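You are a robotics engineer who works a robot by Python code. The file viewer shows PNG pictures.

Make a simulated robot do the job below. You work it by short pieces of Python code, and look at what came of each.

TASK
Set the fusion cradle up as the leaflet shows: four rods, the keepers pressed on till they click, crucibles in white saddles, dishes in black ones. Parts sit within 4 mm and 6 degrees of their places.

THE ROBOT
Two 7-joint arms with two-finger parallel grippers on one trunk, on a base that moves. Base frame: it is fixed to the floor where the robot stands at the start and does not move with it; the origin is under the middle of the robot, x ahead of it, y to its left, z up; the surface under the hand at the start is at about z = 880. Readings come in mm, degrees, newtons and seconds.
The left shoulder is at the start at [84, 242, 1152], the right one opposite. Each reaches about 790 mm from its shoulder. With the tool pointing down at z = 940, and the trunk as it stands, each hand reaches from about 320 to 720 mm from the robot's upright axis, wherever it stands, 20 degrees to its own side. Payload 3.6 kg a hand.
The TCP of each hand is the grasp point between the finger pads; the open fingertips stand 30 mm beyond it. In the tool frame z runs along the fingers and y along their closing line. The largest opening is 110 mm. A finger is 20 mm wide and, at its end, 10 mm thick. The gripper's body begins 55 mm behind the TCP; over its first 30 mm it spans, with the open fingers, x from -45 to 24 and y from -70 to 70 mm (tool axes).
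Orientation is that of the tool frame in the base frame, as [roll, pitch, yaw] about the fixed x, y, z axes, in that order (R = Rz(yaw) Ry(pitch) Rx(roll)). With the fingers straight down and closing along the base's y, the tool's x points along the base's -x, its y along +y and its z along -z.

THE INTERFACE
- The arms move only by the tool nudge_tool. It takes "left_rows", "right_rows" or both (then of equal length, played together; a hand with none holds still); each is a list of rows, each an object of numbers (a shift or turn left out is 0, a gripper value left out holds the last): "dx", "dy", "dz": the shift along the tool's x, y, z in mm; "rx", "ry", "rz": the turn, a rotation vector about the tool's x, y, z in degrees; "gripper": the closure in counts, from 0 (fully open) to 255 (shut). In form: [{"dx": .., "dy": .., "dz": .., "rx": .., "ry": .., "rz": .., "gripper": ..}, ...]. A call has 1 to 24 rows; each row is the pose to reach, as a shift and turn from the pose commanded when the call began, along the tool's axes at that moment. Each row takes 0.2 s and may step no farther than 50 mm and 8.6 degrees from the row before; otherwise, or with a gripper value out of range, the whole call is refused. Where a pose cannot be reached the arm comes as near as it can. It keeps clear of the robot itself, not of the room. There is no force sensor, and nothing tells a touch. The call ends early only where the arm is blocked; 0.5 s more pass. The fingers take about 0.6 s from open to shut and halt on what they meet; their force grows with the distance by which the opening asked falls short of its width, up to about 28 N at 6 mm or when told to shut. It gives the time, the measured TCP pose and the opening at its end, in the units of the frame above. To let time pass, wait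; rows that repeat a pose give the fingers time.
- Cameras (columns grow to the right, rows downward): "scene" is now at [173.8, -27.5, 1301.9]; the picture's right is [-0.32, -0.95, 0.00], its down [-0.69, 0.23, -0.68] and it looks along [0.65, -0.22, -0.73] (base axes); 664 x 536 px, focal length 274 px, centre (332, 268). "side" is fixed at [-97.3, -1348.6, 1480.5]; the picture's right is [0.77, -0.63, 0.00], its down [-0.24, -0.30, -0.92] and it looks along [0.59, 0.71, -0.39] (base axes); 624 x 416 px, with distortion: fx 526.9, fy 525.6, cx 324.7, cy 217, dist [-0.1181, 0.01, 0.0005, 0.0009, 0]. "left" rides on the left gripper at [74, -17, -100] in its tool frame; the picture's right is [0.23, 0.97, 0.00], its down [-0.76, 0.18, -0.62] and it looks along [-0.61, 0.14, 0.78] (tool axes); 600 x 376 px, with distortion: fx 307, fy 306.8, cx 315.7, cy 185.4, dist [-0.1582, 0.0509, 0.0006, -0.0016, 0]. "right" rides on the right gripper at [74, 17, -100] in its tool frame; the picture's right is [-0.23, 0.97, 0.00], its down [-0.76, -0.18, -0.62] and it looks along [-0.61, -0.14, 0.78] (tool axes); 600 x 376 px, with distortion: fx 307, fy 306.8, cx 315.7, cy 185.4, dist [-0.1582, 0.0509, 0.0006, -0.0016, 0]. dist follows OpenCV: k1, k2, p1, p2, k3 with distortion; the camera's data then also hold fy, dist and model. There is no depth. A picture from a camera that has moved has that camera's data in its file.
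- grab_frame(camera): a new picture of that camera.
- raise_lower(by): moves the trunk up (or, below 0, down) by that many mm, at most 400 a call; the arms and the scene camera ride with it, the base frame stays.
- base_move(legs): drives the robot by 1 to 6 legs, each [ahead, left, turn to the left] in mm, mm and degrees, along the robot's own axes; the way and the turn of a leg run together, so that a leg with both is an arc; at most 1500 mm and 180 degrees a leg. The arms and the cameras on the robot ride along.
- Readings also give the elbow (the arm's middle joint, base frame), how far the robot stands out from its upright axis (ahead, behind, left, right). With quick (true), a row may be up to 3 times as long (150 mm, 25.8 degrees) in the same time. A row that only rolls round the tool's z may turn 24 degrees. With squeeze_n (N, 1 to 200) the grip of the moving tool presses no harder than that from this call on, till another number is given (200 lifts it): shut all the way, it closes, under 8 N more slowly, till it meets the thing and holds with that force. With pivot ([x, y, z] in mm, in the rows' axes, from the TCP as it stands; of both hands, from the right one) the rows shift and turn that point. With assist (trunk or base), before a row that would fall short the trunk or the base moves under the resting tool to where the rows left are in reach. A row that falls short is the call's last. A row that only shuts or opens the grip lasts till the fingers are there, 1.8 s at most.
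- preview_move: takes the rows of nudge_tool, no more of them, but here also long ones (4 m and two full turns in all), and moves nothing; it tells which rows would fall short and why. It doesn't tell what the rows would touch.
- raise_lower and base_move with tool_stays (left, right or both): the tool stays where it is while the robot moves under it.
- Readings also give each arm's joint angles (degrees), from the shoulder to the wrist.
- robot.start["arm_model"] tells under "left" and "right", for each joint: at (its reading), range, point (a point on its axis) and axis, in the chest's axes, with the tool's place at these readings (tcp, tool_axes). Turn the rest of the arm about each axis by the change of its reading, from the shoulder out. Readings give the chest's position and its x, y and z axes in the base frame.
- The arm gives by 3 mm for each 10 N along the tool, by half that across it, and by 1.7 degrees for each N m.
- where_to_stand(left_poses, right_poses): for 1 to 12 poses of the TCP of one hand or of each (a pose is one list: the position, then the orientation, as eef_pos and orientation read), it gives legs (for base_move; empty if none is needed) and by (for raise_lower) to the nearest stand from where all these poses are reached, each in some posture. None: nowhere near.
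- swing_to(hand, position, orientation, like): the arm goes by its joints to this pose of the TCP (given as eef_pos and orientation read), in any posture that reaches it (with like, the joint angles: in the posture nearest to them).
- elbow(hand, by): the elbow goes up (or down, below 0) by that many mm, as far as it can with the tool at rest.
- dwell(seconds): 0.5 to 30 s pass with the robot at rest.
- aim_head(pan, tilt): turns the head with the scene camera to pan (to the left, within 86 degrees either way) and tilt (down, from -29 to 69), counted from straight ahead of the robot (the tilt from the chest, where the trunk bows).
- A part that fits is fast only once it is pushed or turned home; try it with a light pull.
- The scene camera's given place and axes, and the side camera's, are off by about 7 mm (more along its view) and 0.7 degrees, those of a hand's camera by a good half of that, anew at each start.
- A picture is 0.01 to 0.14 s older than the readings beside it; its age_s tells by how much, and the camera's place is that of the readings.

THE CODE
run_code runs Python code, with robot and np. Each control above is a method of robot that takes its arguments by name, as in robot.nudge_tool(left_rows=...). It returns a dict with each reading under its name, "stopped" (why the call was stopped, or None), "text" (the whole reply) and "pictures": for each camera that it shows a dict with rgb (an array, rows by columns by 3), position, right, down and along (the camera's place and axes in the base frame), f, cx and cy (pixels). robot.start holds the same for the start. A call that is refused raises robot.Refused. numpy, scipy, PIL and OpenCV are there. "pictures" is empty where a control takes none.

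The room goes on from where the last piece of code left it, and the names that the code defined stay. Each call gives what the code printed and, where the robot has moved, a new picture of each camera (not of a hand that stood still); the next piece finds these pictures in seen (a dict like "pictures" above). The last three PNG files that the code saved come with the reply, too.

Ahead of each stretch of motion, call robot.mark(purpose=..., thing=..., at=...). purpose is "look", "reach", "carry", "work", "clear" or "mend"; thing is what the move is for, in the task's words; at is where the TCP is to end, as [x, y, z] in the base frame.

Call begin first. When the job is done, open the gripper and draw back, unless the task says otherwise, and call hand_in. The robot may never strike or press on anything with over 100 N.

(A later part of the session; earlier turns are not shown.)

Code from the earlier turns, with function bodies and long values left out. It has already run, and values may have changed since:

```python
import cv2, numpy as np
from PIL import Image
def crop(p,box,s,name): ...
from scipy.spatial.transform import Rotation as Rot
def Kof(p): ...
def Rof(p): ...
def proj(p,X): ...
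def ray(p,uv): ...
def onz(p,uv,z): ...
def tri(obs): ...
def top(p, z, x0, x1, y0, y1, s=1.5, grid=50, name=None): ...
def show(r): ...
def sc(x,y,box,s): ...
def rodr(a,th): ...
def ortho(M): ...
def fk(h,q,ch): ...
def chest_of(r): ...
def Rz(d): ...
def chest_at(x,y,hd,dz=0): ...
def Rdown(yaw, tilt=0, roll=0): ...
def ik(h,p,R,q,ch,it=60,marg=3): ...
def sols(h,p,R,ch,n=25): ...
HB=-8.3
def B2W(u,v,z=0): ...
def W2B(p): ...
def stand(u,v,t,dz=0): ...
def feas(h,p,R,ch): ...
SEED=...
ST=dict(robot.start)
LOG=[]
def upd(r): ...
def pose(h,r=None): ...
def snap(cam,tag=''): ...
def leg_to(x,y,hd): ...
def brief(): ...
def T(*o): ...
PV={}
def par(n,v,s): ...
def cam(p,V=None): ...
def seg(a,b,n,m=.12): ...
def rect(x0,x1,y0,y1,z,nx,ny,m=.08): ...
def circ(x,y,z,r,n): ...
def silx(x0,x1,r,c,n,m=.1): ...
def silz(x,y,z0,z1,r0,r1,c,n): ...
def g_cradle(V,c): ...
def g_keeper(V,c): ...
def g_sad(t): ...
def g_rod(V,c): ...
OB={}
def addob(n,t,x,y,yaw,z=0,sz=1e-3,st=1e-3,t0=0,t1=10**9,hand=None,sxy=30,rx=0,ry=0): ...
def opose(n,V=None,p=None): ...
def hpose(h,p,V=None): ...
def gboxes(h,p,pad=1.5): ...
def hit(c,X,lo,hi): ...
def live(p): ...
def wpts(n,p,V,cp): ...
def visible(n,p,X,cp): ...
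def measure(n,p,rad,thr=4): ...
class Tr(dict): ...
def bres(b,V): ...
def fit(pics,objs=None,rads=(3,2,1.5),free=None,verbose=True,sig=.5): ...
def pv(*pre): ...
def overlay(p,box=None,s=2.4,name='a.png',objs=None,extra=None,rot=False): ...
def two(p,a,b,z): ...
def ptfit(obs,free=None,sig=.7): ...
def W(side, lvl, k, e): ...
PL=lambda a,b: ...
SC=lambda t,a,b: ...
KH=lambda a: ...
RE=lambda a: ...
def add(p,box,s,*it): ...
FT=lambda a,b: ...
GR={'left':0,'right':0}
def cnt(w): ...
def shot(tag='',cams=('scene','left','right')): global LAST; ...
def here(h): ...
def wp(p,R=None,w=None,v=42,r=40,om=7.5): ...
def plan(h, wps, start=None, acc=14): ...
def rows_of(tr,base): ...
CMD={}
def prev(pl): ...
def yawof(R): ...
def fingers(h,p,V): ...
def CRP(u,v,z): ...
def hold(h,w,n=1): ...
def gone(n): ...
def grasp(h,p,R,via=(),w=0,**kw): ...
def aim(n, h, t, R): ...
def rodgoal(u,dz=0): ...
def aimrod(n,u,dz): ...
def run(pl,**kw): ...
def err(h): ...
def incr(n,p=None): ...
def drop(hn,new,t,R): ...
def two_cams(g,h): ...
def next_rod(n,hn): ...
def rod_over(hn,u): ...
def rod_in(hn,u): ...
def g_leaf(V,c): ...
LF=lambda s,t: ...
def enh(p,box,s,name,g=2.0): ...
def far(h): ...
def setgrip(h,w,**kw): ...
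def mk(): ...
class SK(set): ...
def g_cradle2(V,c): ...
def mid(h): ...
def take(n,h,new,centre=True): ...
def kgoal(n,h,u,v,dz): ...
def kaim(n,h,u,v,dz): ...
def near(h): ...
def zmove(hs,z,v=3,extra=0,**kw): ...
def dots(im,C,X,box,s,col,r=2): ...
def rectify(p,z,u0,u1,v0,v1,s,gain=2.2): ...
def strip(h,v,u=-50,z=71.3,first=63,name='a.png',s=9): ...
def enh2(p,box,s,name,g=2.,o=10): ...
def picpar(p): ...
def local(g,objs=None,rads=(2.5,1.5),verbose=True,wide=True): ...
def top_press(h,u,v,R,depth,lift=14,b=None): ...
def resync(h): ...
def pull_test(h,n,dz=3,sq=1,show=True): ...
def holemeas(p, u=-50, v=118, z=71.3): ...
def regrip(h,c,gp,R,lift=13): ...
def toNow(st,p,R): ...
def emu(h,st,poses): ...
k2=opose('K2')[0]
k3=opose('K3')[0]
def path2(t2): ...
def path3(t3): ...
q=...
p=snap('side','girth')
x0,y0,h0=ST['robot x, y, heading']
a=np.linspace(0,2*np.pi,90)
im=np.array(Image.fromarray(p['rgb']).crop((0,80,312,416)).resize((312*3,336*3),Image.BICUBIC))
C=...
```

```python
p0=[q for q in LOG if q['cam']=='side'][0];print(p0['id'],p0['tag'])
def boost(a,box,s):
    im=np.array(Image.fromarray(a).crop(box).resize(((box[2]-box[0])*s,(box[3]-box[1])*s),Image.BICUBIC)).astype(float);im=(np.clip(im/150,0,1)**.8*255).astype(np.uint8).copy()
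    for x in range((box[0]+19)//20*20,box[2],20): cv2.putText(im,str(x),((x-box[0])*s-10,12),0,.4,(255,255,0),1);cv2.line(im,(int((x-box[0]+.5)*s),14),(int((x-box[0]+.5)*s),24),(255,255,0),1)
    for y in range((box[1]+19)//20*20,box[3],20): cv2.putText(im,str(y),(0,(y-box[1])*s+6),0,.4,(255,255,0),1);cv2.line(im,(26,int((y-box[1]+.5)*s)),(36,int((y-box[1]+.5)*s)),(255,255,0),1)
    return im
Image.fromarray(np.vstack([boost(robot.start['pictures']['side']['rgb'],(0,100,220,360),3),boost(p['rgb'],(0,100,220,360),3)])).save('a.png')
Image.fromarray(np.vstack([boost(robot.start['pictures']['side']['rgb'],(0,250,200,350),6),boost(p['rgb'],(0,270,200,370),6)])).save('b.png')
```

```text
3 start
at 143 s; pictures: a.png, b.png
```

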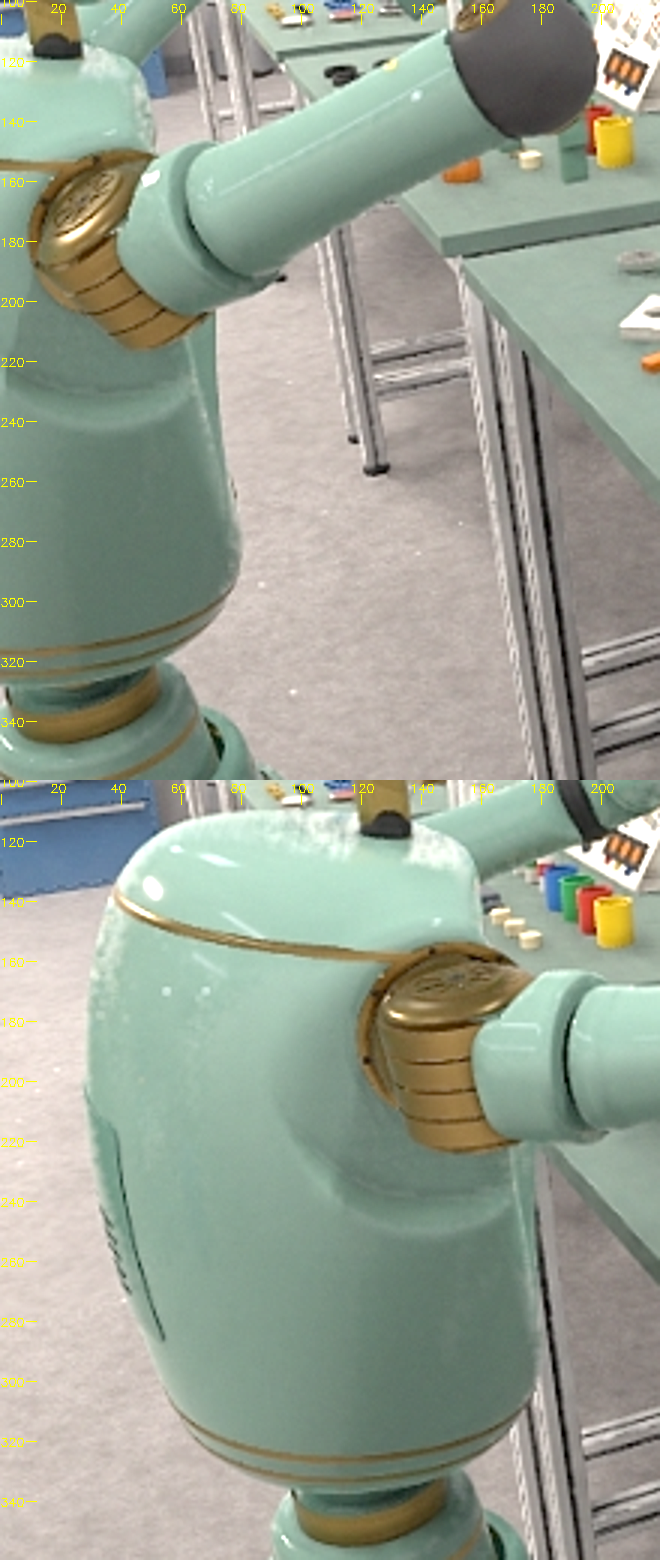

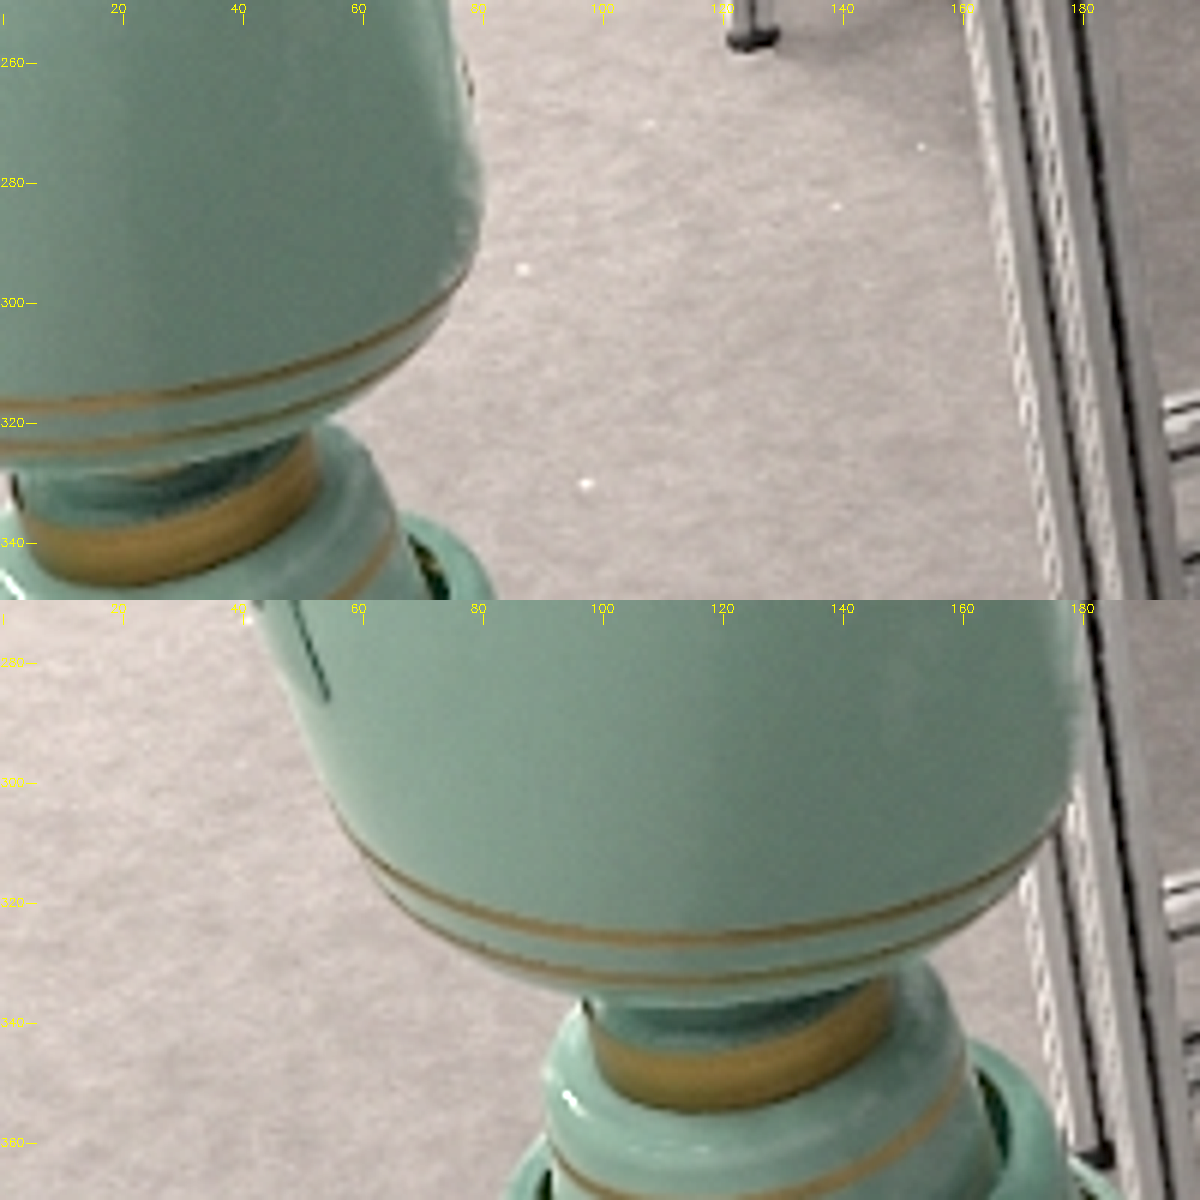

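```python
A0=np.array([(0,407),(100,404),(200,389),(300,366),(400,326),(465,275)])/6+[-.5,249.5]
A1=np.array([(345,828),(400,875),(500,916),(600,935),(700,940),(800,933),(900,912),(1000,873),(1055,830)])/6+[-.5,169.5]
C0=cam(p0);C1=cam(p)
for z in(780,810,840,870,900):
    P0=np.array([onz(C0,u,z) for u in A0])[:,:2];P1=np.array([Rz(-h0)@(onz(C1,u,z)-[x0,y0,0]) for u in A1])[:,:2]
    f=lambda P:' '.join('%d:%d'%(np.degrees(np.arctan2(y,x)),np.hypot(x,y)) for x,y in P)
    print(z,'\n  ',f(P0),'\n  ',f(P1))
```

```text
780 
   -158:61 -114:51 -74:63 -50:89 -32:118 -15:140 
   143:169 157:129 -177:87 -144:66 -106:65 -77:79 -56:100 -37:124 -23:139
810 
   -126:98 -103:105 -84:116 -68:133 -52:149 -36:156 
   161:143 -178:120 -148:104 -122:104 -102:113 -85:125 -69:139 -54:152 -41:156
840 
   -114:148 -100:160 -87:171 -76:183 -64:191 -52:188 
   -175:136 -154:133 -130:139 -113:150 -100:161 -88:173 -77:182 -65:188 -55:185
870 
   -108:202 -98:216 -89:226 -81:236 -72:239 -62:230 
   -154:150 -137:163 -120:182 -108:197 -99:210 -90:220 -81:227 -72:229 -64:222
900 
   -104:257 -97:271 -90:281 -84:289 -76:290 -70:278 
   -138:181 -126:203 -114:228 -105:245 -98:258 -91:268 -84:274 -77:273 -71:263
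at 143 s; pictures: none, as the robot has not moved
```

```python
def P6(p,R): return list(map(float,p))+list(map(float,Rot.from_matrix(R).as_euler('xyz',degrees=True)))
def after(legs):
    x,y,h=ST['robot x, y, heading']
    for a,l,t in legs:
        th=np.radians(t);V=np.eye(2) if abs(th)<1e-4 else np.array([[np.sin(th),-(1-np.cos(th))],[1-np.cos(th),np.sin(th)]])/th
        d=Rz(h)[:2,:2]@V@[a,l];x+=d[0];y+=d[1];h+=t
    return W2B([x,y,0])[:2].round(),round(h-HB)
for nm,P in[('k2',[P6(k2+[0,0,33],Rdown(-129.5))]),('k3',[P6(k3+[0,0,32],Rdown(-100,40))])]:
    r=robot.where_to_stand(left_poses=P);print(nm,r['text'],after(r['legs']) if r.get('legs') else None)
for st in[(-430,230,-60),(-430,200,-60),(-430,160,-60)]:
    ch=stand(*st);sh=fk('left',SEED['left'][0],ch)[2][1];print(st,'shoulder',W2B(sh).round())
    for t2 in(0,10,15):
        P=path2(t2);print(t2,[None if (q:=feas('left',p,R,ch)) is None else int(q[3]) for p,R in P],emu('left',st,P)['text'][:200])
for st in[(-415,-30,-60),(-415,20,-60),(-415,-80,-60)]:
    ch=stand(*st);sh=fk('left',SEED['left'][0],ch)[2][1];print(st,'shoulder',W2B(sh).round())
    for Rk in(Rdown(-100,40),Rdown(-100,40,10),Rdown(-100,40,-10),Rdown(-85,40),Rdown(-100,30,10),Rdown(-100,30,-10)):
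        q=feas('left',k3+[0,0,32],Rk,ch);print('   ',W2B(k3+[0,0,32]-190*Rk[:,2]).round(),None if q is None else q.round())
```

```text
k2 legs: [[150.0, 225.0, 0.0], [0.0, 0.0, -60.0]]
by: 100.0 (array([-304.,  260.]), -60)
k3 legs: [[150.0, -75.0, 0.0], [0.0, 0.0, -60.0]]
by: 100.0 (array([-303.,  -40.]), -60)
(-430, 230, -60) shoulder [-182.  277. 1152.]
0 [88, 90, 73, None, None, None, 85, 86, 89, 91, 88] every row is in reach
10 [91, 94, 81, 39, 38, 39, 91, 91, 94, 95, 92] every row is in reach
15 [92, 96, 85, 47, 45, 47, 94, 94, 96, 98, 95] every row is in reach
(-430, 200, -60) shoulder [-182.  247. 1152.]
0 [95, 94, 73, None, None, None, 87, 91, 96, 98, 95] left hand would fall short: row 4, 5, 6 (row 4: the arm is stretched; short by 8.0 mm and 1.0 degrees; another posture of the arm reaches the last pose; with assist the robot looks for a place from wh
10 [98, 98, 81, 35, 33, 35, 93, 97, 101, 103, 100] every row is in reach
15 [99, 100, 85, 43, 42, 43, 96, 100, 103, 105, 102] every row is in reach
(-430, 160, -60) shoulder [-182.  207. 1152.]
0 [103, 99, 71, None, None, None, 88, 97, 105, 107, 104] left hand would fall short: row 4, 5, 6 (row 4: the arm is stretched; short by 23.0 mm and 2.0 degrees; another posture of the arm reaches the last pose; with assist the robot looks for a place from w
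10 [106, 103, 81, 24, 20, 24, 95, 103, 110, 111, 108] every row is in reach
15 [107, 105, 85, 37, 35, 37, 98, 106, 112, 114, 111] every row is in reach
(-415, -30, -60) shoulder [-167.   17. 1152.]
    [ 426.  -23. 1058.] [ 79.  64. -71.  19. 154. -90. -59.]
    [ 393.  -24. 1056.] [ 74.  78. -76.  50. 147. -61. -58.]
    [ 459.  -26. 1056.] None
    [ 394.  -27. 1058.] [ 75.  78. -77.  49. 146. -63. -45.]
    [ 392.  -51. 1074.] [ 78.  76. -75.  50. 132. -68. -46.]
    [ 458.  -53. 1074.] None
(-415, 20, -60) shoulder [-167.   67. 1152.]
    [ 426.  -23. 1058.] None
    [ 393.  -24. 1056.] [ 73.  71. -69.  46. 138. -62. -52.]
    [ 459.  -26. 1056.] None
    [ 394.  -27. 1058.] [ 74.  71. -70.  45. 137. -64. -39.]
    [ 392.  -51. 1074.] [ 78.  68. -71.  45. 126. -70. -41.]
    [ 458.  -53. 1074.] None
(-415, -80, -60) shoulder [-167.  -33. 1152.]
    [ 426.  -23. 1058.] [ 76.  70. -74.  22. 161. -91. -62.]
    [ 393.  -24. 1056.] [ 77.  84. -86.  50. 157. -62. -65.]
    [ 459.  -26. 1056.] None
    [ 394.  -27. 1058.] [ 78.  83. -85.  50. 155. -63. -52.]
    [ 392.  -51. 1074.] [ 79.  82. -82.  52. 139. -67. -52.]
    [ 458.  -53. 1074.] None
at 143 s; pictures: scene, side
```

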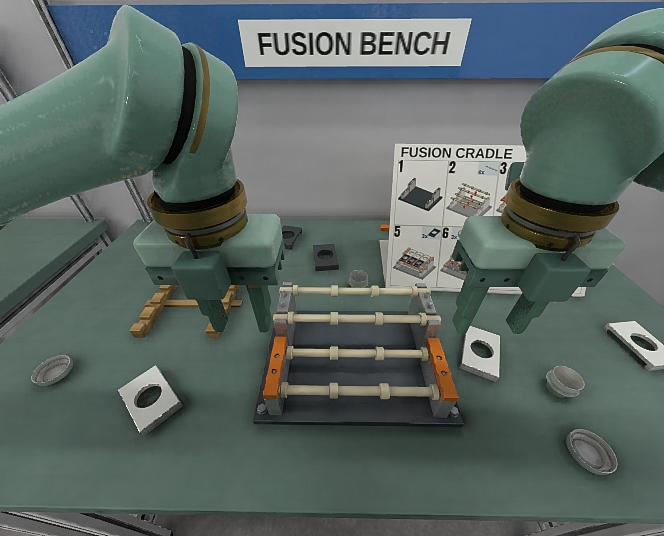

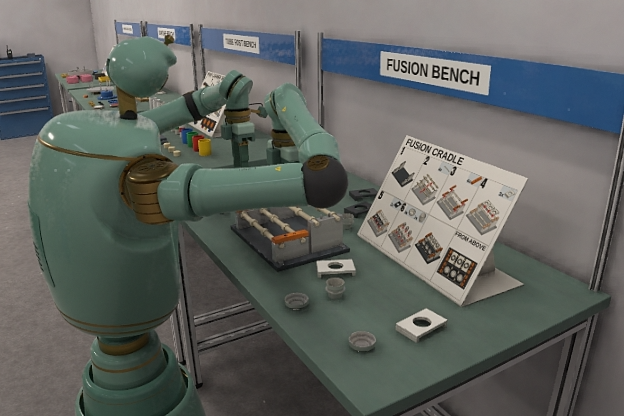

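```python
def drive(u,v,t,**kw):
    o=B2W(u,v);leg=leg_to(o[0],o[1],HB+t);print('leg',np.round(leg,1))
    r=upd(robot.base_move(legs=[leg],**kw));print(r.get('stopped'),'base bench',W2B([*ST['robot x, y, heading'][:2],0])[:2].round(1),round(ST['robot x, y, heading'][2]-HB,1));return r
robot.mark(purpose='reach',thing='keeper',at=(k2+[0,0,33]).tolist())
r=drive(-425,230,-58)
upd(robot.aim_head(pan=58,tilt=35));g=shot('stand B');brief()
```

```text
leg [-73.  192.7 -58.1]
None base bench [-425.6  229.3] -59.0
left [499.7, -321.1, 1086.9] [179.4, -0.1, -67.9] w 39.6 q [106.3, 31.2, -71.9, 117.9, 154.3, -133.8, -41.4] el [742.3, -183.4, 1189.6]
right [243.7, -429.0, 1084.0] [179.7, -0.3, -67.5] w 49.9 q [106.1, 44.3, -71.4, 122.6, -125.3, 136.2, 30.2] el [-32.3, -469.0, 1184.0]
t 147.5 base [251.9, 3.1, -67.3] chest [276.0, -58.1, 1155.2]
at 147 s; pictures: scene, right, left, side
```

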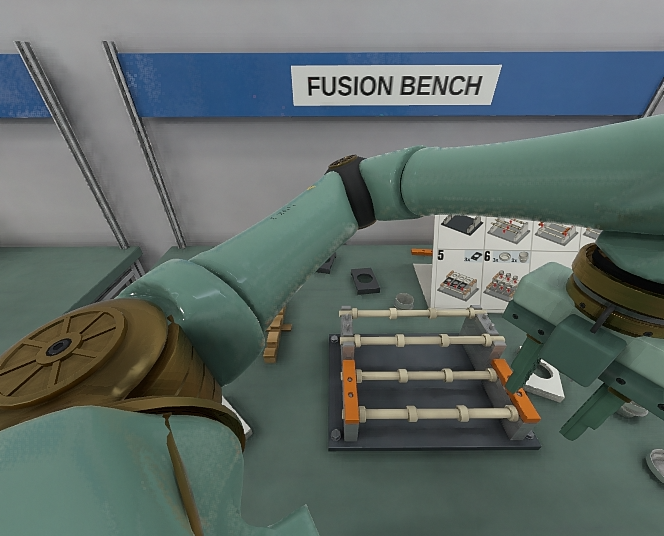

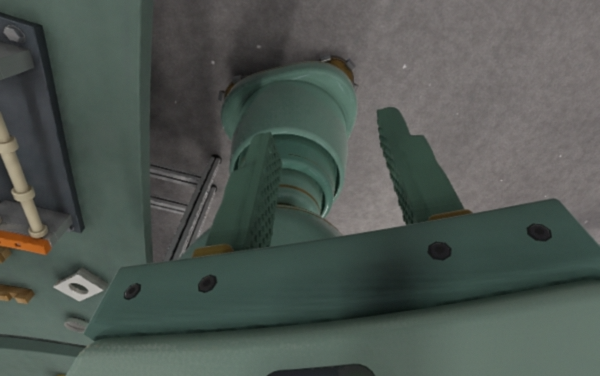

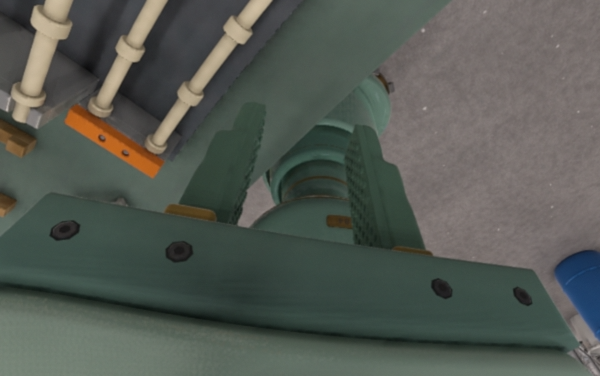

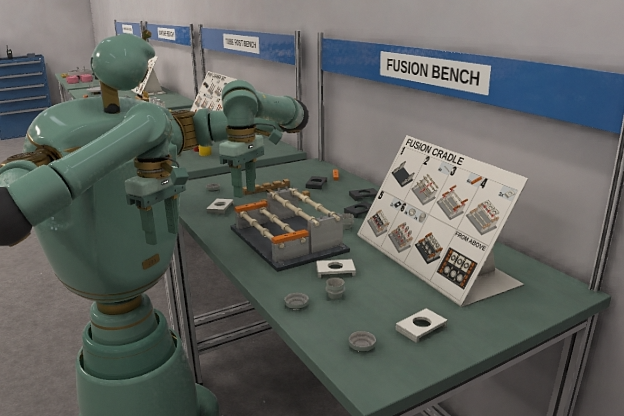

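```python
overlay(g['scene'],box=(300,200,664,480),s=3.2,name='a.png');overlay(g['left'],s=2,name='b.png')
ps=snap('side','girth');picpar(ps);C=cam(ps);x0,y0,h0=ST['robot x, y, heading']
im=np.array(Image.fromarray(ps['rgb']).crop((100,180,260,340)).resize((160*6,160*6),Image.BICUBIC))
for z,r,col in[(860,160,(255,255,0)),(860,190,(255,0,0))]:
    for u in proj(C,np.c_[x0+r*np.cos(a),y0+r*np.sin(a),a*0+z]): cv2.circle(im,(int((u[0]-100+.5)*6),int((u[1]-180+.5)*6)),2,col,-1)
Image.fromarray(im).save('c.png')
```

```text
at 147 s; pictures: a.png, b.png, c.png
```

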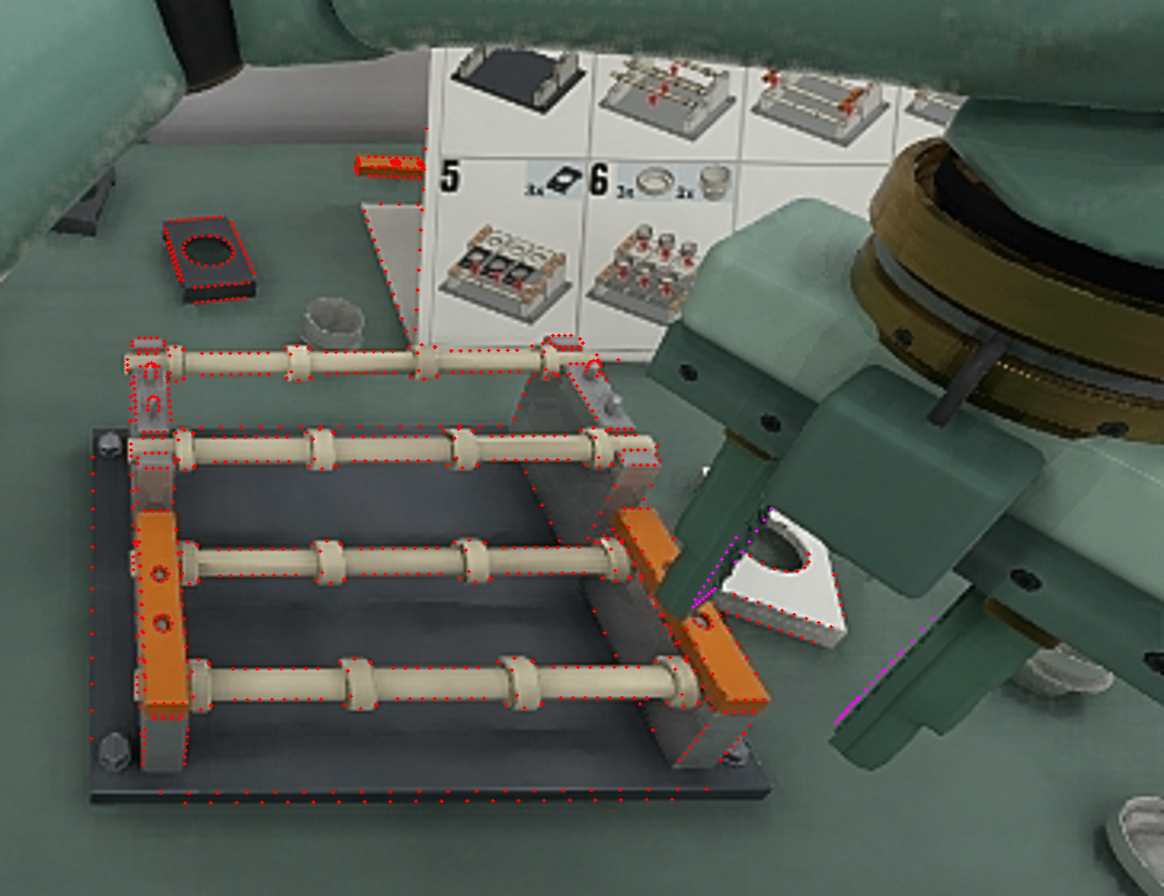

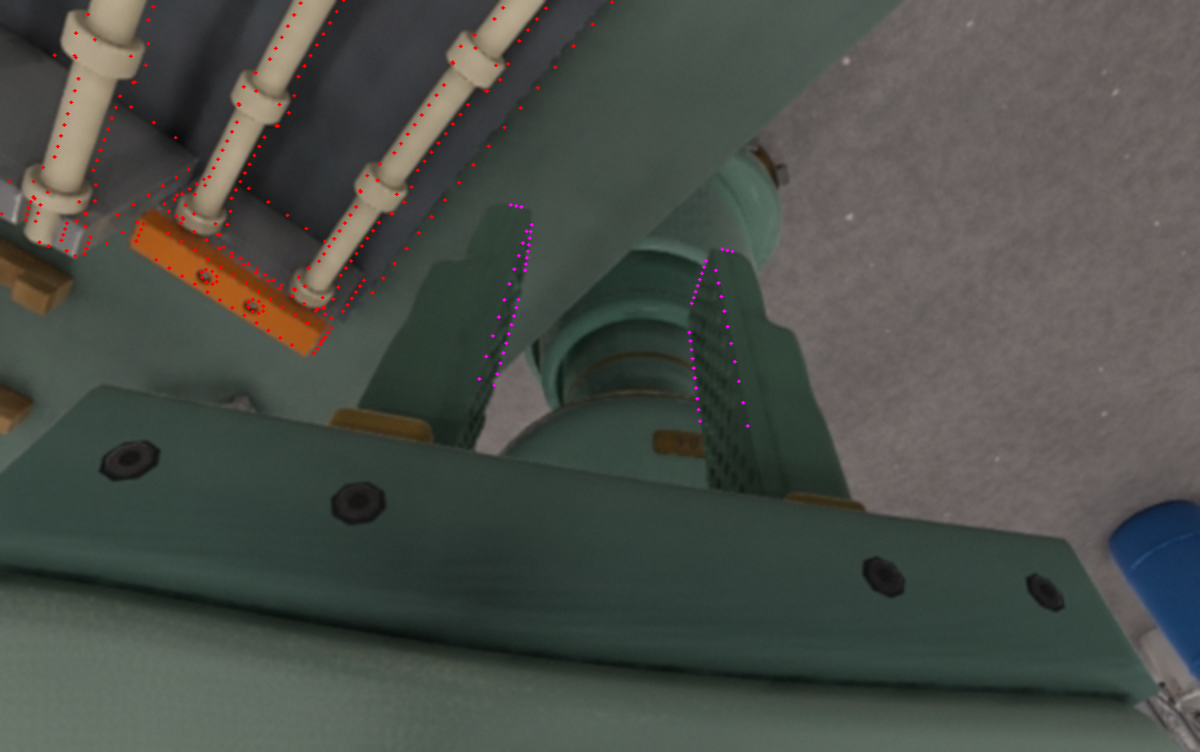

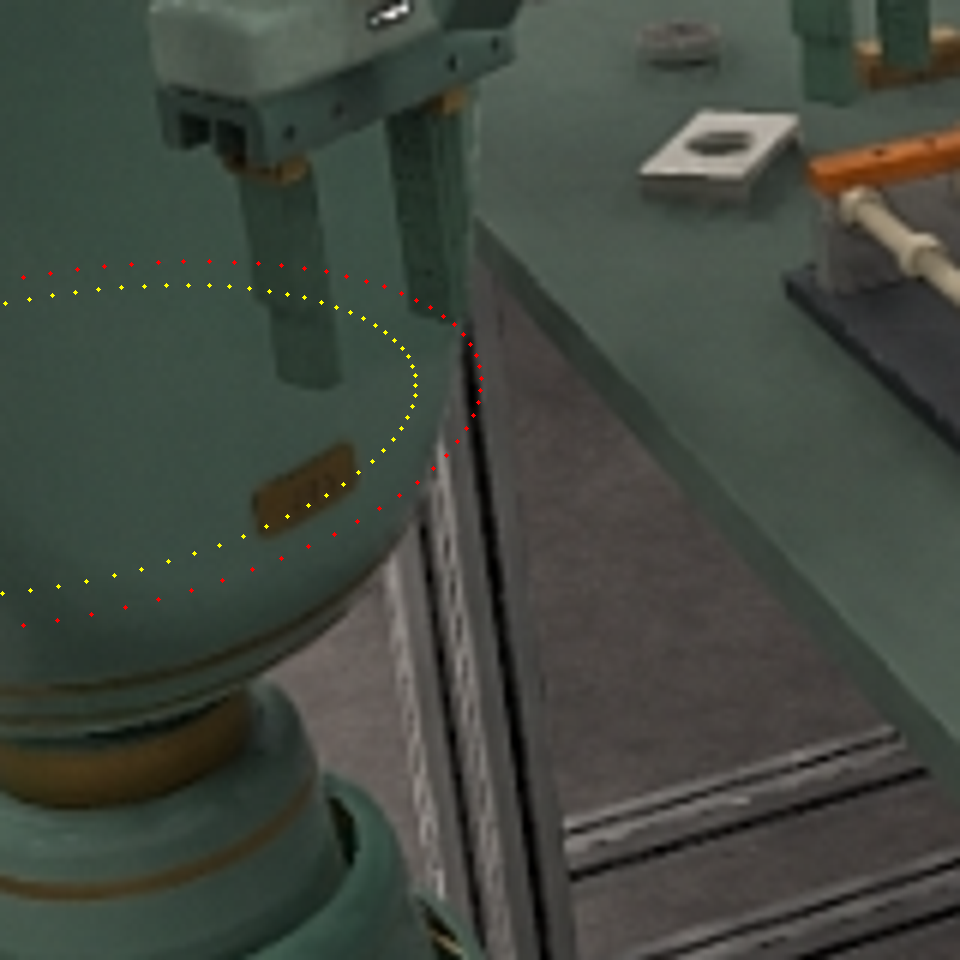

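```python
local(g,[],rads=(2.5,1.5));resync('left');resync('right');err('left');err('right')
Rk=Rdown(PV['K2:a']-180,-6);pg=k2+[0,0,33.5]
pl={'left':plan('left',[wp(B2W(90,40,1075),Rdown(160,-2),r=120),wp(pg+[-12,-10,75],Rk,w=48)],start=far('left'))}
prev(pl)
run(pl)
g=shot('k2 above');err('left');overlay(g['left'],s=2,name='a.png')
```

```text
199 scene cr:257/0.26 W1:19/0.20 W2:28/0.09 B3:79/0.17 R1:88/0.18 R2:89/0.18 R3:95/0.17 K3:42/0.24 R4:95/0.41 KL:61/0.16 KR3:38/0.15
200 left cr:41/0.54 R1:66/0.21 R2:47/0.19 R3:39/0.24 KL:62/0.22 Fleft:32/0.27
201 right cr:71/0.47 W1:72/0.11 R1:55/0.13 KL:35/0.34 Fright:35/0.31
left at [ 498.9 -320.8 1087.2] yaw 112.22 err [0. 0. 0.][0. 0. 0.] vs TC [-1.   -0.95 -0.3 ][0. 0. 0.] read-cam [ 0.8 -0.3 -0.3] w 39.6 q [106, 31, -72, 118, 154, -134, -41] chest z 1155.2 t 147.5
right at [ 241.6 -428.9 1085.1] yaw 112.71 err [0. 0. 0.][0. 0. 0.] vs TC [-1.2 -0.8  0.9][0. 0. 0.] read-cam [ 2.1 -0.1 -1.1] w 49.9 q [106, 44, -71, 123, -125, 136, 30] chest z 1155.2 t 147.5
rows {'left': 21} | every row is in reach
left at [1094.    37.   989.2] yaw -129.45 err [ 1.24 -1.09  0.38][ 0.18 -0.12  0.18] vs TC [ 0.24 -2.04  0.08][ 0.18 -0.12  0.18] read-cam [-0.1 -1.5 -1.7] w 47.9 q [95, 90, -78, 47, 117, -114, -68] chest z 1153.9 t 153.0
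at 153 s; pictures: scene, left, side, a.png
```

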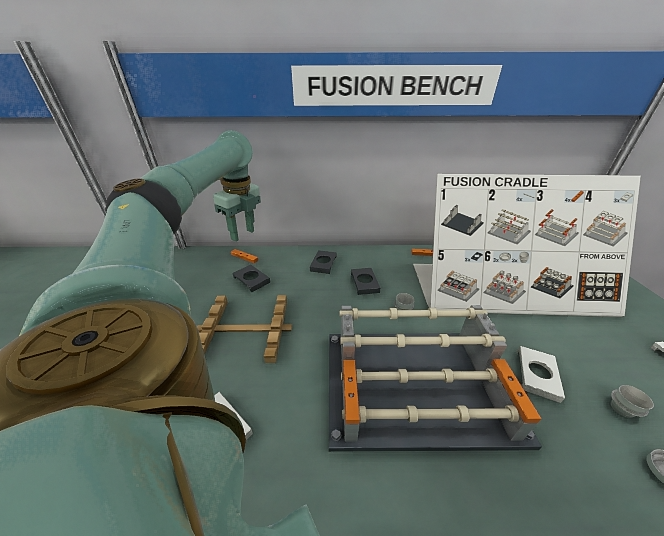

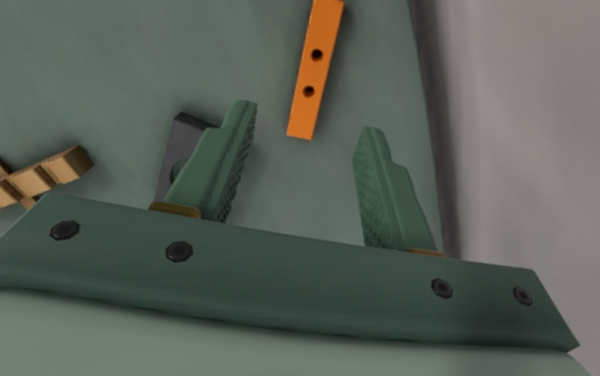

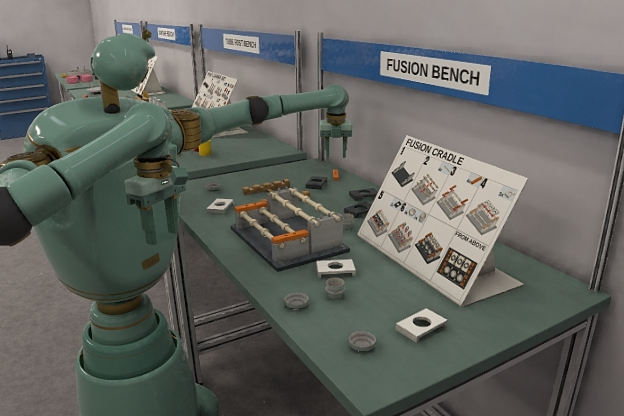

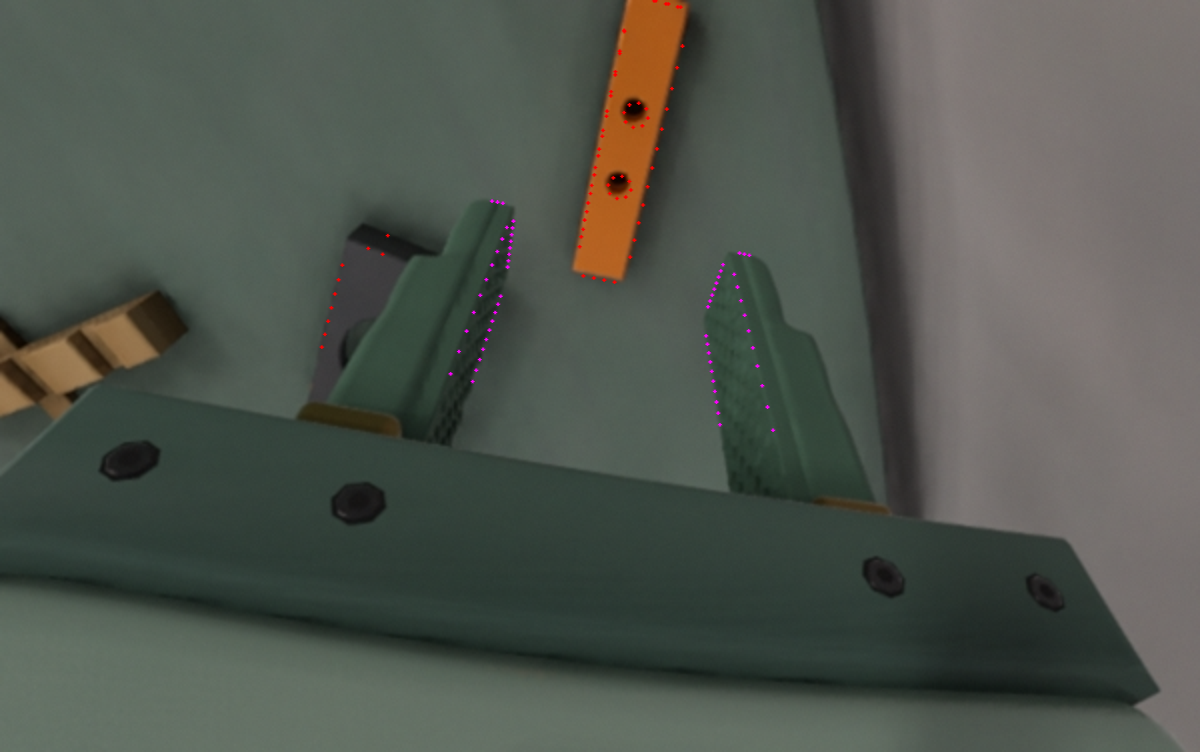

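```python
local(two_cams(g,'left'),['K2','B1'],rads=(4,2.5,1.5),wide=False);pv('K2');pv('B1');err('left')
print([W2B(onz(cam(g['left']),u,880.3)).round(1) for u in[(408,0),(427,110),(440,230)]])
k2=opose('K2')[0];Rk=Rdown(PV['K2:a']-180,-6);pg=k2+[0,0,7]-27.5*Rk[:,2]
print(pg.round(1),W2B(pg).round(1))
robot.mark(purpose='reach',thing='keeper',at=pg.tolist())
pl={'left':plan('left',[wp(pg+[0,0,20],Rk,w=40,v=25,r=15),wp(pg,Rk,w=34,v=14)],start=mid('left'))};prev(pl)
run(pl)
g=shot('k2 at');local(two_cams(g,'left'),[],rads=(4,2.5,1.5),wide=False);err('left');overlay(g['left'],s=2,name='a.png')
tp,tR=here('left');print('K2 in tool',(tR.T@(opose('K2')[0]-tp)).round(2))
```

```text
203 scene cr:276/0.24 W1:25/0.13 W2:73/0.09 B1:76/0.08 B2:79/0.17 B3:79/0.18 K2:64/0.14 R1:88/0.16 R2:88/0.14 R3:96/0.16 K3:43/0.20 R4:98/0.37 KL:63/0.22 KR3:63/0.14
204 left B1:9/0.18 K2:56/0.17 Fleft:48/0.22
K2 :x=1104.87~0.39 :y=48.60~0.35 :a=50.64~0.17
B1 :x=989.10~0.39 :y=18.96~0.31 :a=37.39~0.76
left at [1094.1   36.1  989.4] yaw -129.41 err [ 1.31 -1.96  0.61][ 0.11 -0.11  0.21] vs TC [ 0.31 -2.91  0.31][ 0.11 -0.11  0.21] read-cam [-0.2 -0.6 -1.9] w 47.9 q [95, 90, -78, 47, 117, -114, -68] chest z 1153.9 t 153.0
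[array([483.4, 421.3, 880.3]), array([483.3, 344.9, 880.3]), array([480.9, 223.2, 880.3])]
[1103.    46.4  914.7] [410.4 394.8 914.7]
rows {'left': 5} | every row is in reach
206 scene cr:278/0.25 W1:24/0.10 W2:73/0.10 B1:76/0.09 B2:79/0.15 B3:79/0.18 K2:34/0.15 R1:89/0.17 R2:87/0.14 R3:97/0.19 K3:44/0.21 R4:97/0.38 KL:63/0.20 KR3:64/0.14
207 left K2:62/0.14 Fleft:38/0.62
left at [1104.8   45.8  914.9] yaw -129.45 err [ 1.74 -0.55  0.21][ 0.33 -0.17 -0.09] vs TC [ 1.49 -2.3   0.25][ 0.44 -0.28  0.12] read-cam [-0.6  0.4 -1.1] w 34.2 q [83, 86, -84, 38, 121, -96, -81] chest z 1153.9 t 154.4
K2 in tool [-1.64 -1.65 34.59]
at 154 s; pictures: scene, left, side, a.png
```

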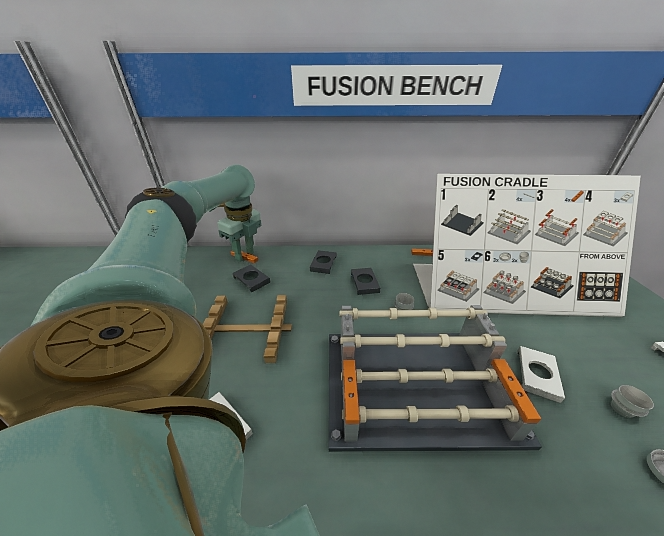

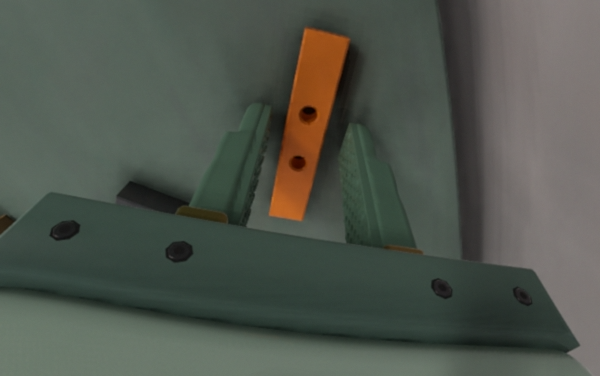

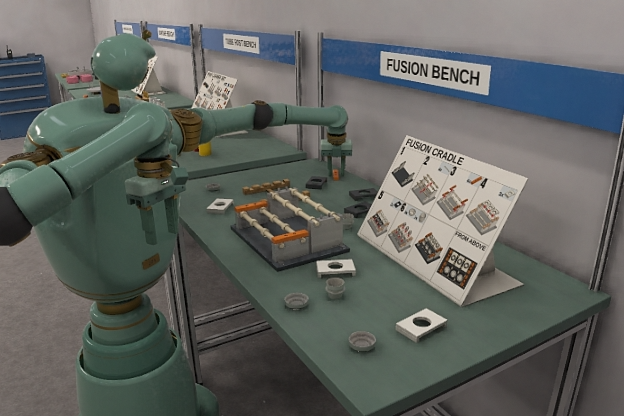

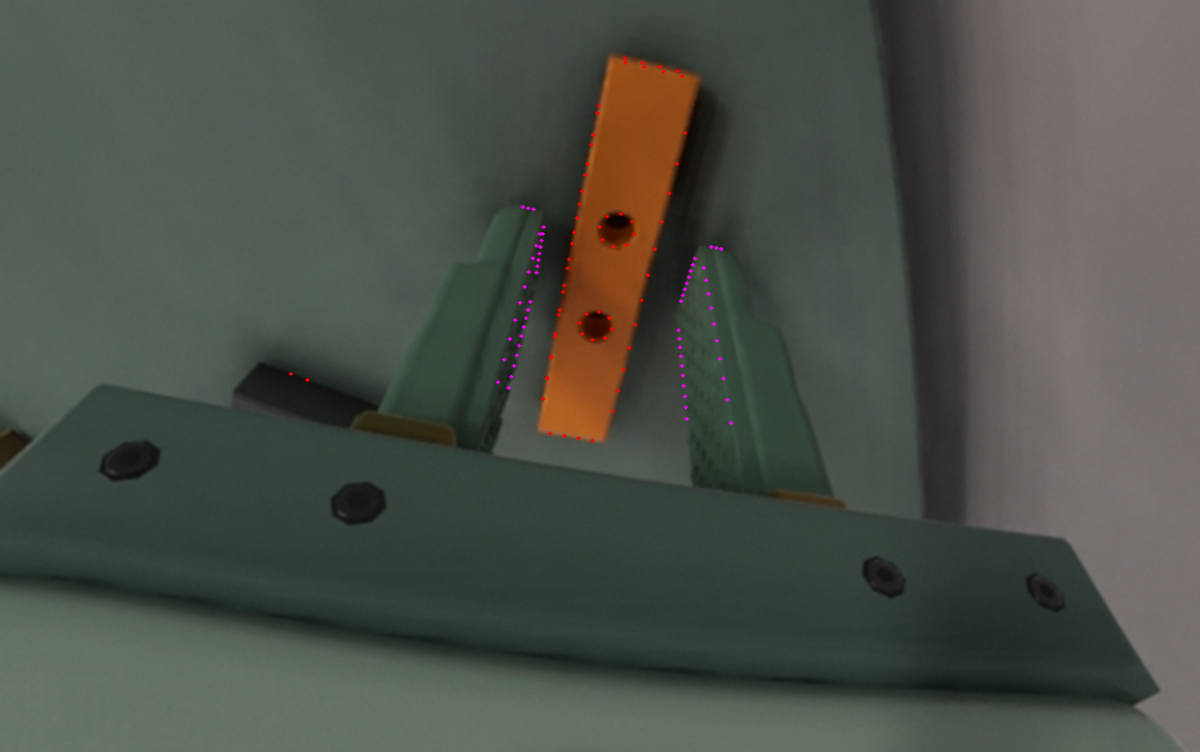

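```python
b=CMD['left'];run({'left':([(b[0]+[-.8,.4,-.5],b[1],255)],b)},squeeze_n=200)
g=shot('k2 grip');local(two_cams(g,'left'),[],rads=(2.5,1.5),wide=False,verbose=False)
def take2(n,h,new):
    # like take, for a tilted grasp: the part keeps its pitch in the hand
    take(n,h,new,centre=True)
take('K2','left','hK2');OB['K2']['t1']=g['scene']['id']-1
local(two_cams(g,'left'),['hK2'],rads=(3,2,1.5),wide=False);pv('hK2');err('left')
t,R=kaim('hK2','left',50,-118,2.3);print(t.round(1),yawof(R),R[:,2])
robot.mark(purpose='carry',thing='keeper',at=t.tolist())
b=far('left');p0=b[0]
pl={'left':plan('left',[wp(p0+[-5,-8,70],v=30,r=50),wp(B2W(230,90,1055),Rdown(-165,-6),r=150),wp(t+[0,0,50],R,r=30),wp(t+[0,0,26],R,v=18)],start=b)};prev(pl)
run(pl)
g=shot('k2 over');local(two_cams(g,'left'),['hK2'],rads=(2.5,1.5));pv('hK2');incr('hK2');err('left');overlay(g['left'],s=2,name='a.png')
```

```text
209 scene cr:275/0.24 W1:25/0.12 W2:73/0.10 B1:77/0.09 B2:78/0.17 B3:79/0.17 R1:89/0.15 R2:87/0.12 R3:97/0.17 K3:43/0.21 R4:96/0.35 KL:62/0.20 KR3:64/0.12 hK2:33/0.22
210 left B1:6/0.07 hK2:35/0.28 Fleft:17/0.37
hK2 :x=1.25~0.15 :y=-0.24~0.12 :z=-34.32~0.31 :a=179.75~0.18 :rx=-0.51~0.62 :ry=6.28~0.44
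left at [1103.2   46.4  914.7] yaw -129.41 err [ 0.91 -0.42  0.5 ][ 0.22 -0.12 -0.04] vs TC [ 0.67 -2.17  0.54][ 0.33 -0.23  0.17] read-cam [ 0.1 -1.  -0.2] w 16.8 q [83, 87, -84, 39, 121, -95, -81] chest z 1153.9 t 155.0
[ 670.3 -410.3 1010.9] 171.51197243773345 [ 0.10953764 -0.00779837 -0.99395206]
rows {'left': 20} | every row is in reach
212 scene cr:258/0.24 W1:19/0.17 W2:72/0.08 B2:10/0.13 B3:79/0.19 R1:88/0.16 R2:87/0.14 R3:98/0.23 K3:44/0.25 R4:93/0.31 KL:61/0.19 KR3:63/0.16 hK2:31/0.17
213 left cr:21/0.56 W2:61/0.15 R1:7/0.67 R2:55/0.17 R3:52/0.34 R4:45/0.46 KL:14/0.50 hK2:35/0.39 Fleft:33/0.53
hK2 :x=1.37~0.13 :y=-0.11~0.13 :z=-34.45~0.23 :a=179.81~0.20 :rx=-0.32~0.68 :ry=6.32~0.38
hK2 in cradle u,v,z [  50.08 -117.53  120.7 ] rx,ry,yaw [ 0.39  0.18 -0.08]
left at [ 670.6 -409.9 1035.4] yaw 171.34 err [ 0.34  0.43 -1.45][ 0.23  0.11 -0.15] vs TC [-0.66 -0.52 -1.75][ 0.23  0.11 -0.15] read-cam [1.  0.5 0.2] w 16.8 q [99, 39, -76, 93, 135, -136, -18] chest z 1155.4 t 160.1
at 160 s; pictures: scene, left, side, a.png
```

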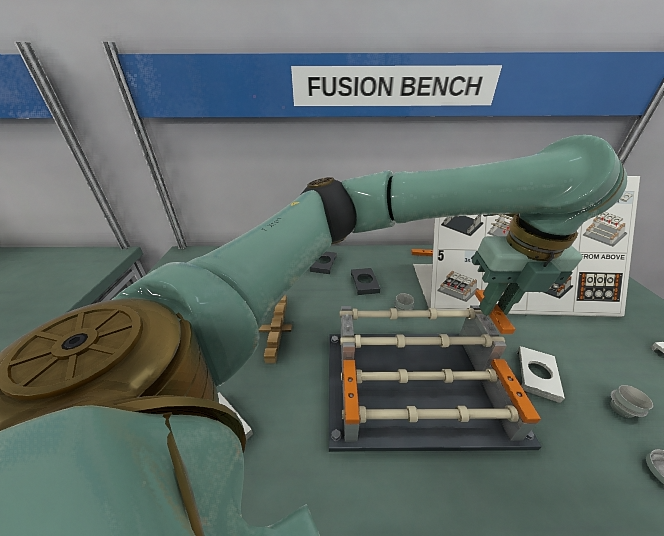

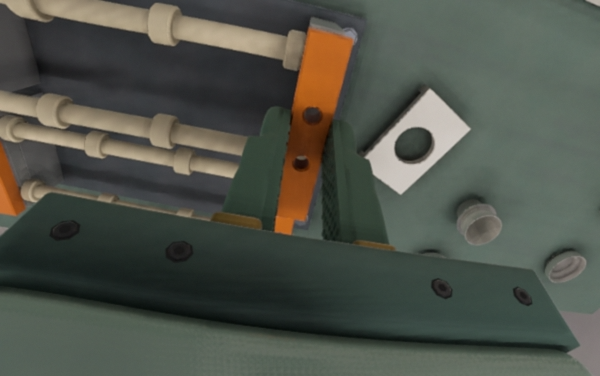

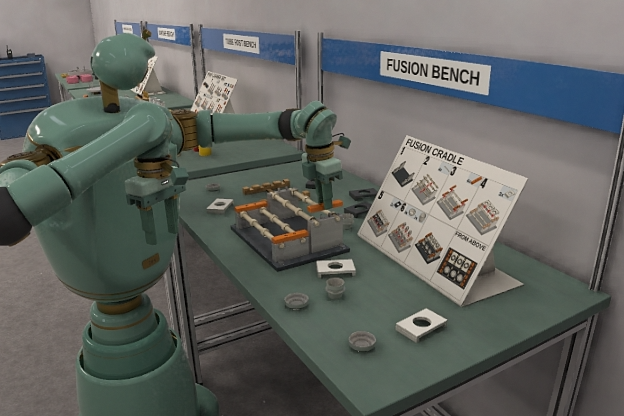

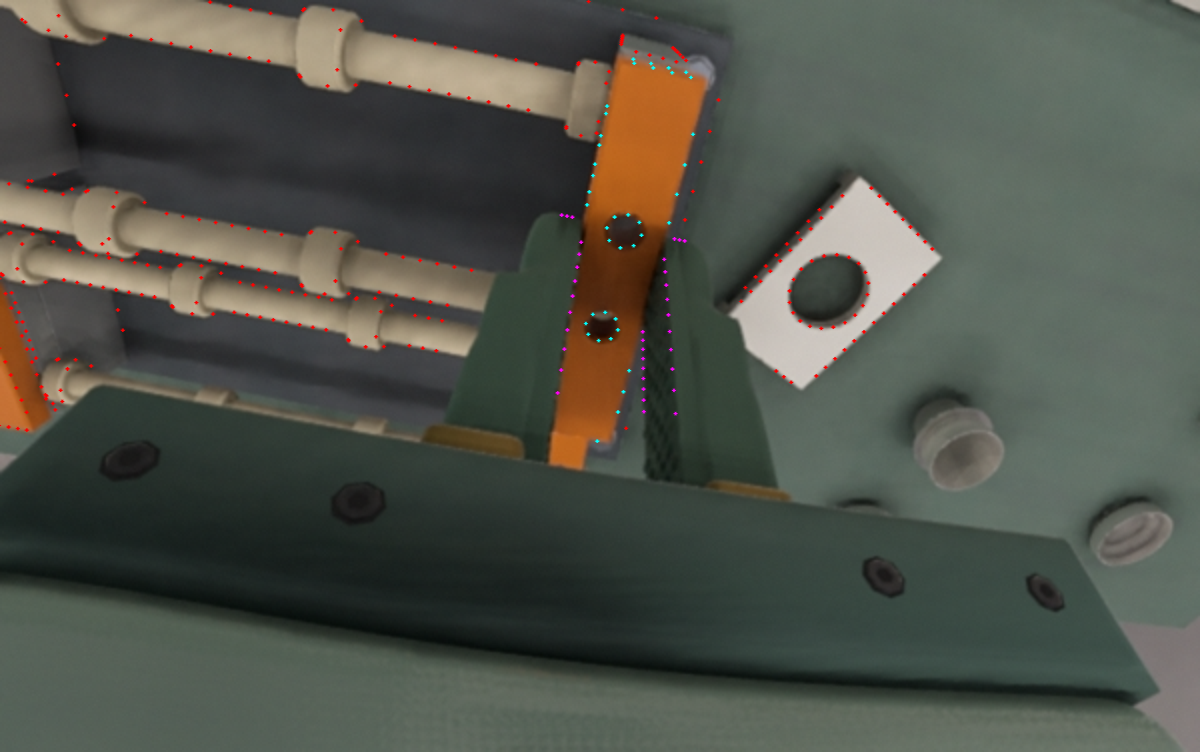

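```python
b=CMD['left'];d=Rz(PV['cr:a'])@np.array([0,-.5,0]);R=b[1];gp=b[0]+d+[0,0,96.3-120.7-.7]
robot.mark(purpose='work',thing='keeper',at=t.tolist())
first=len(LOG)
run({'left':([(gp+[0,0,z],R,255) for z in(22,16,11,7.5,4)],b)})
g=shot('k2 on');local(two_cams(g,'left'),['hK2'],rads=(2,1.5),verbose=False);pv('hK2');incr('hK2');err('left')
strip('left',-118,u=50,z=106.3,first=first)
```

```text
hK2 :x=1.37~0.14 :y=-0.41~0.13 :z=-34.64~0.24 :a=179.60~0.20 :rx=-0.38~0.66 :ry=6.13~0.41
hK2 in cradle u,v,z [  49.71 -118.15  101.36] rx,ry,yaw [ 0.54 -0.02 -0.34]
left at [ 670.1 -410.8 1016.3] yaw 171.28 err [-0.14 -0.04  0.5 ][ 0.41  0.07 -0.19] vs TC [-1.14 -0.99  0.2 ][ 0.41  0.07 -0.19] read-cam [ 0.5 -0.1 -1.6] w 16.8 q [96, 39, -75, 93, 132, -134, -19] chest z 1155.4 t 161.4
at 161 s; pictures: scene, left, side, a.png
```

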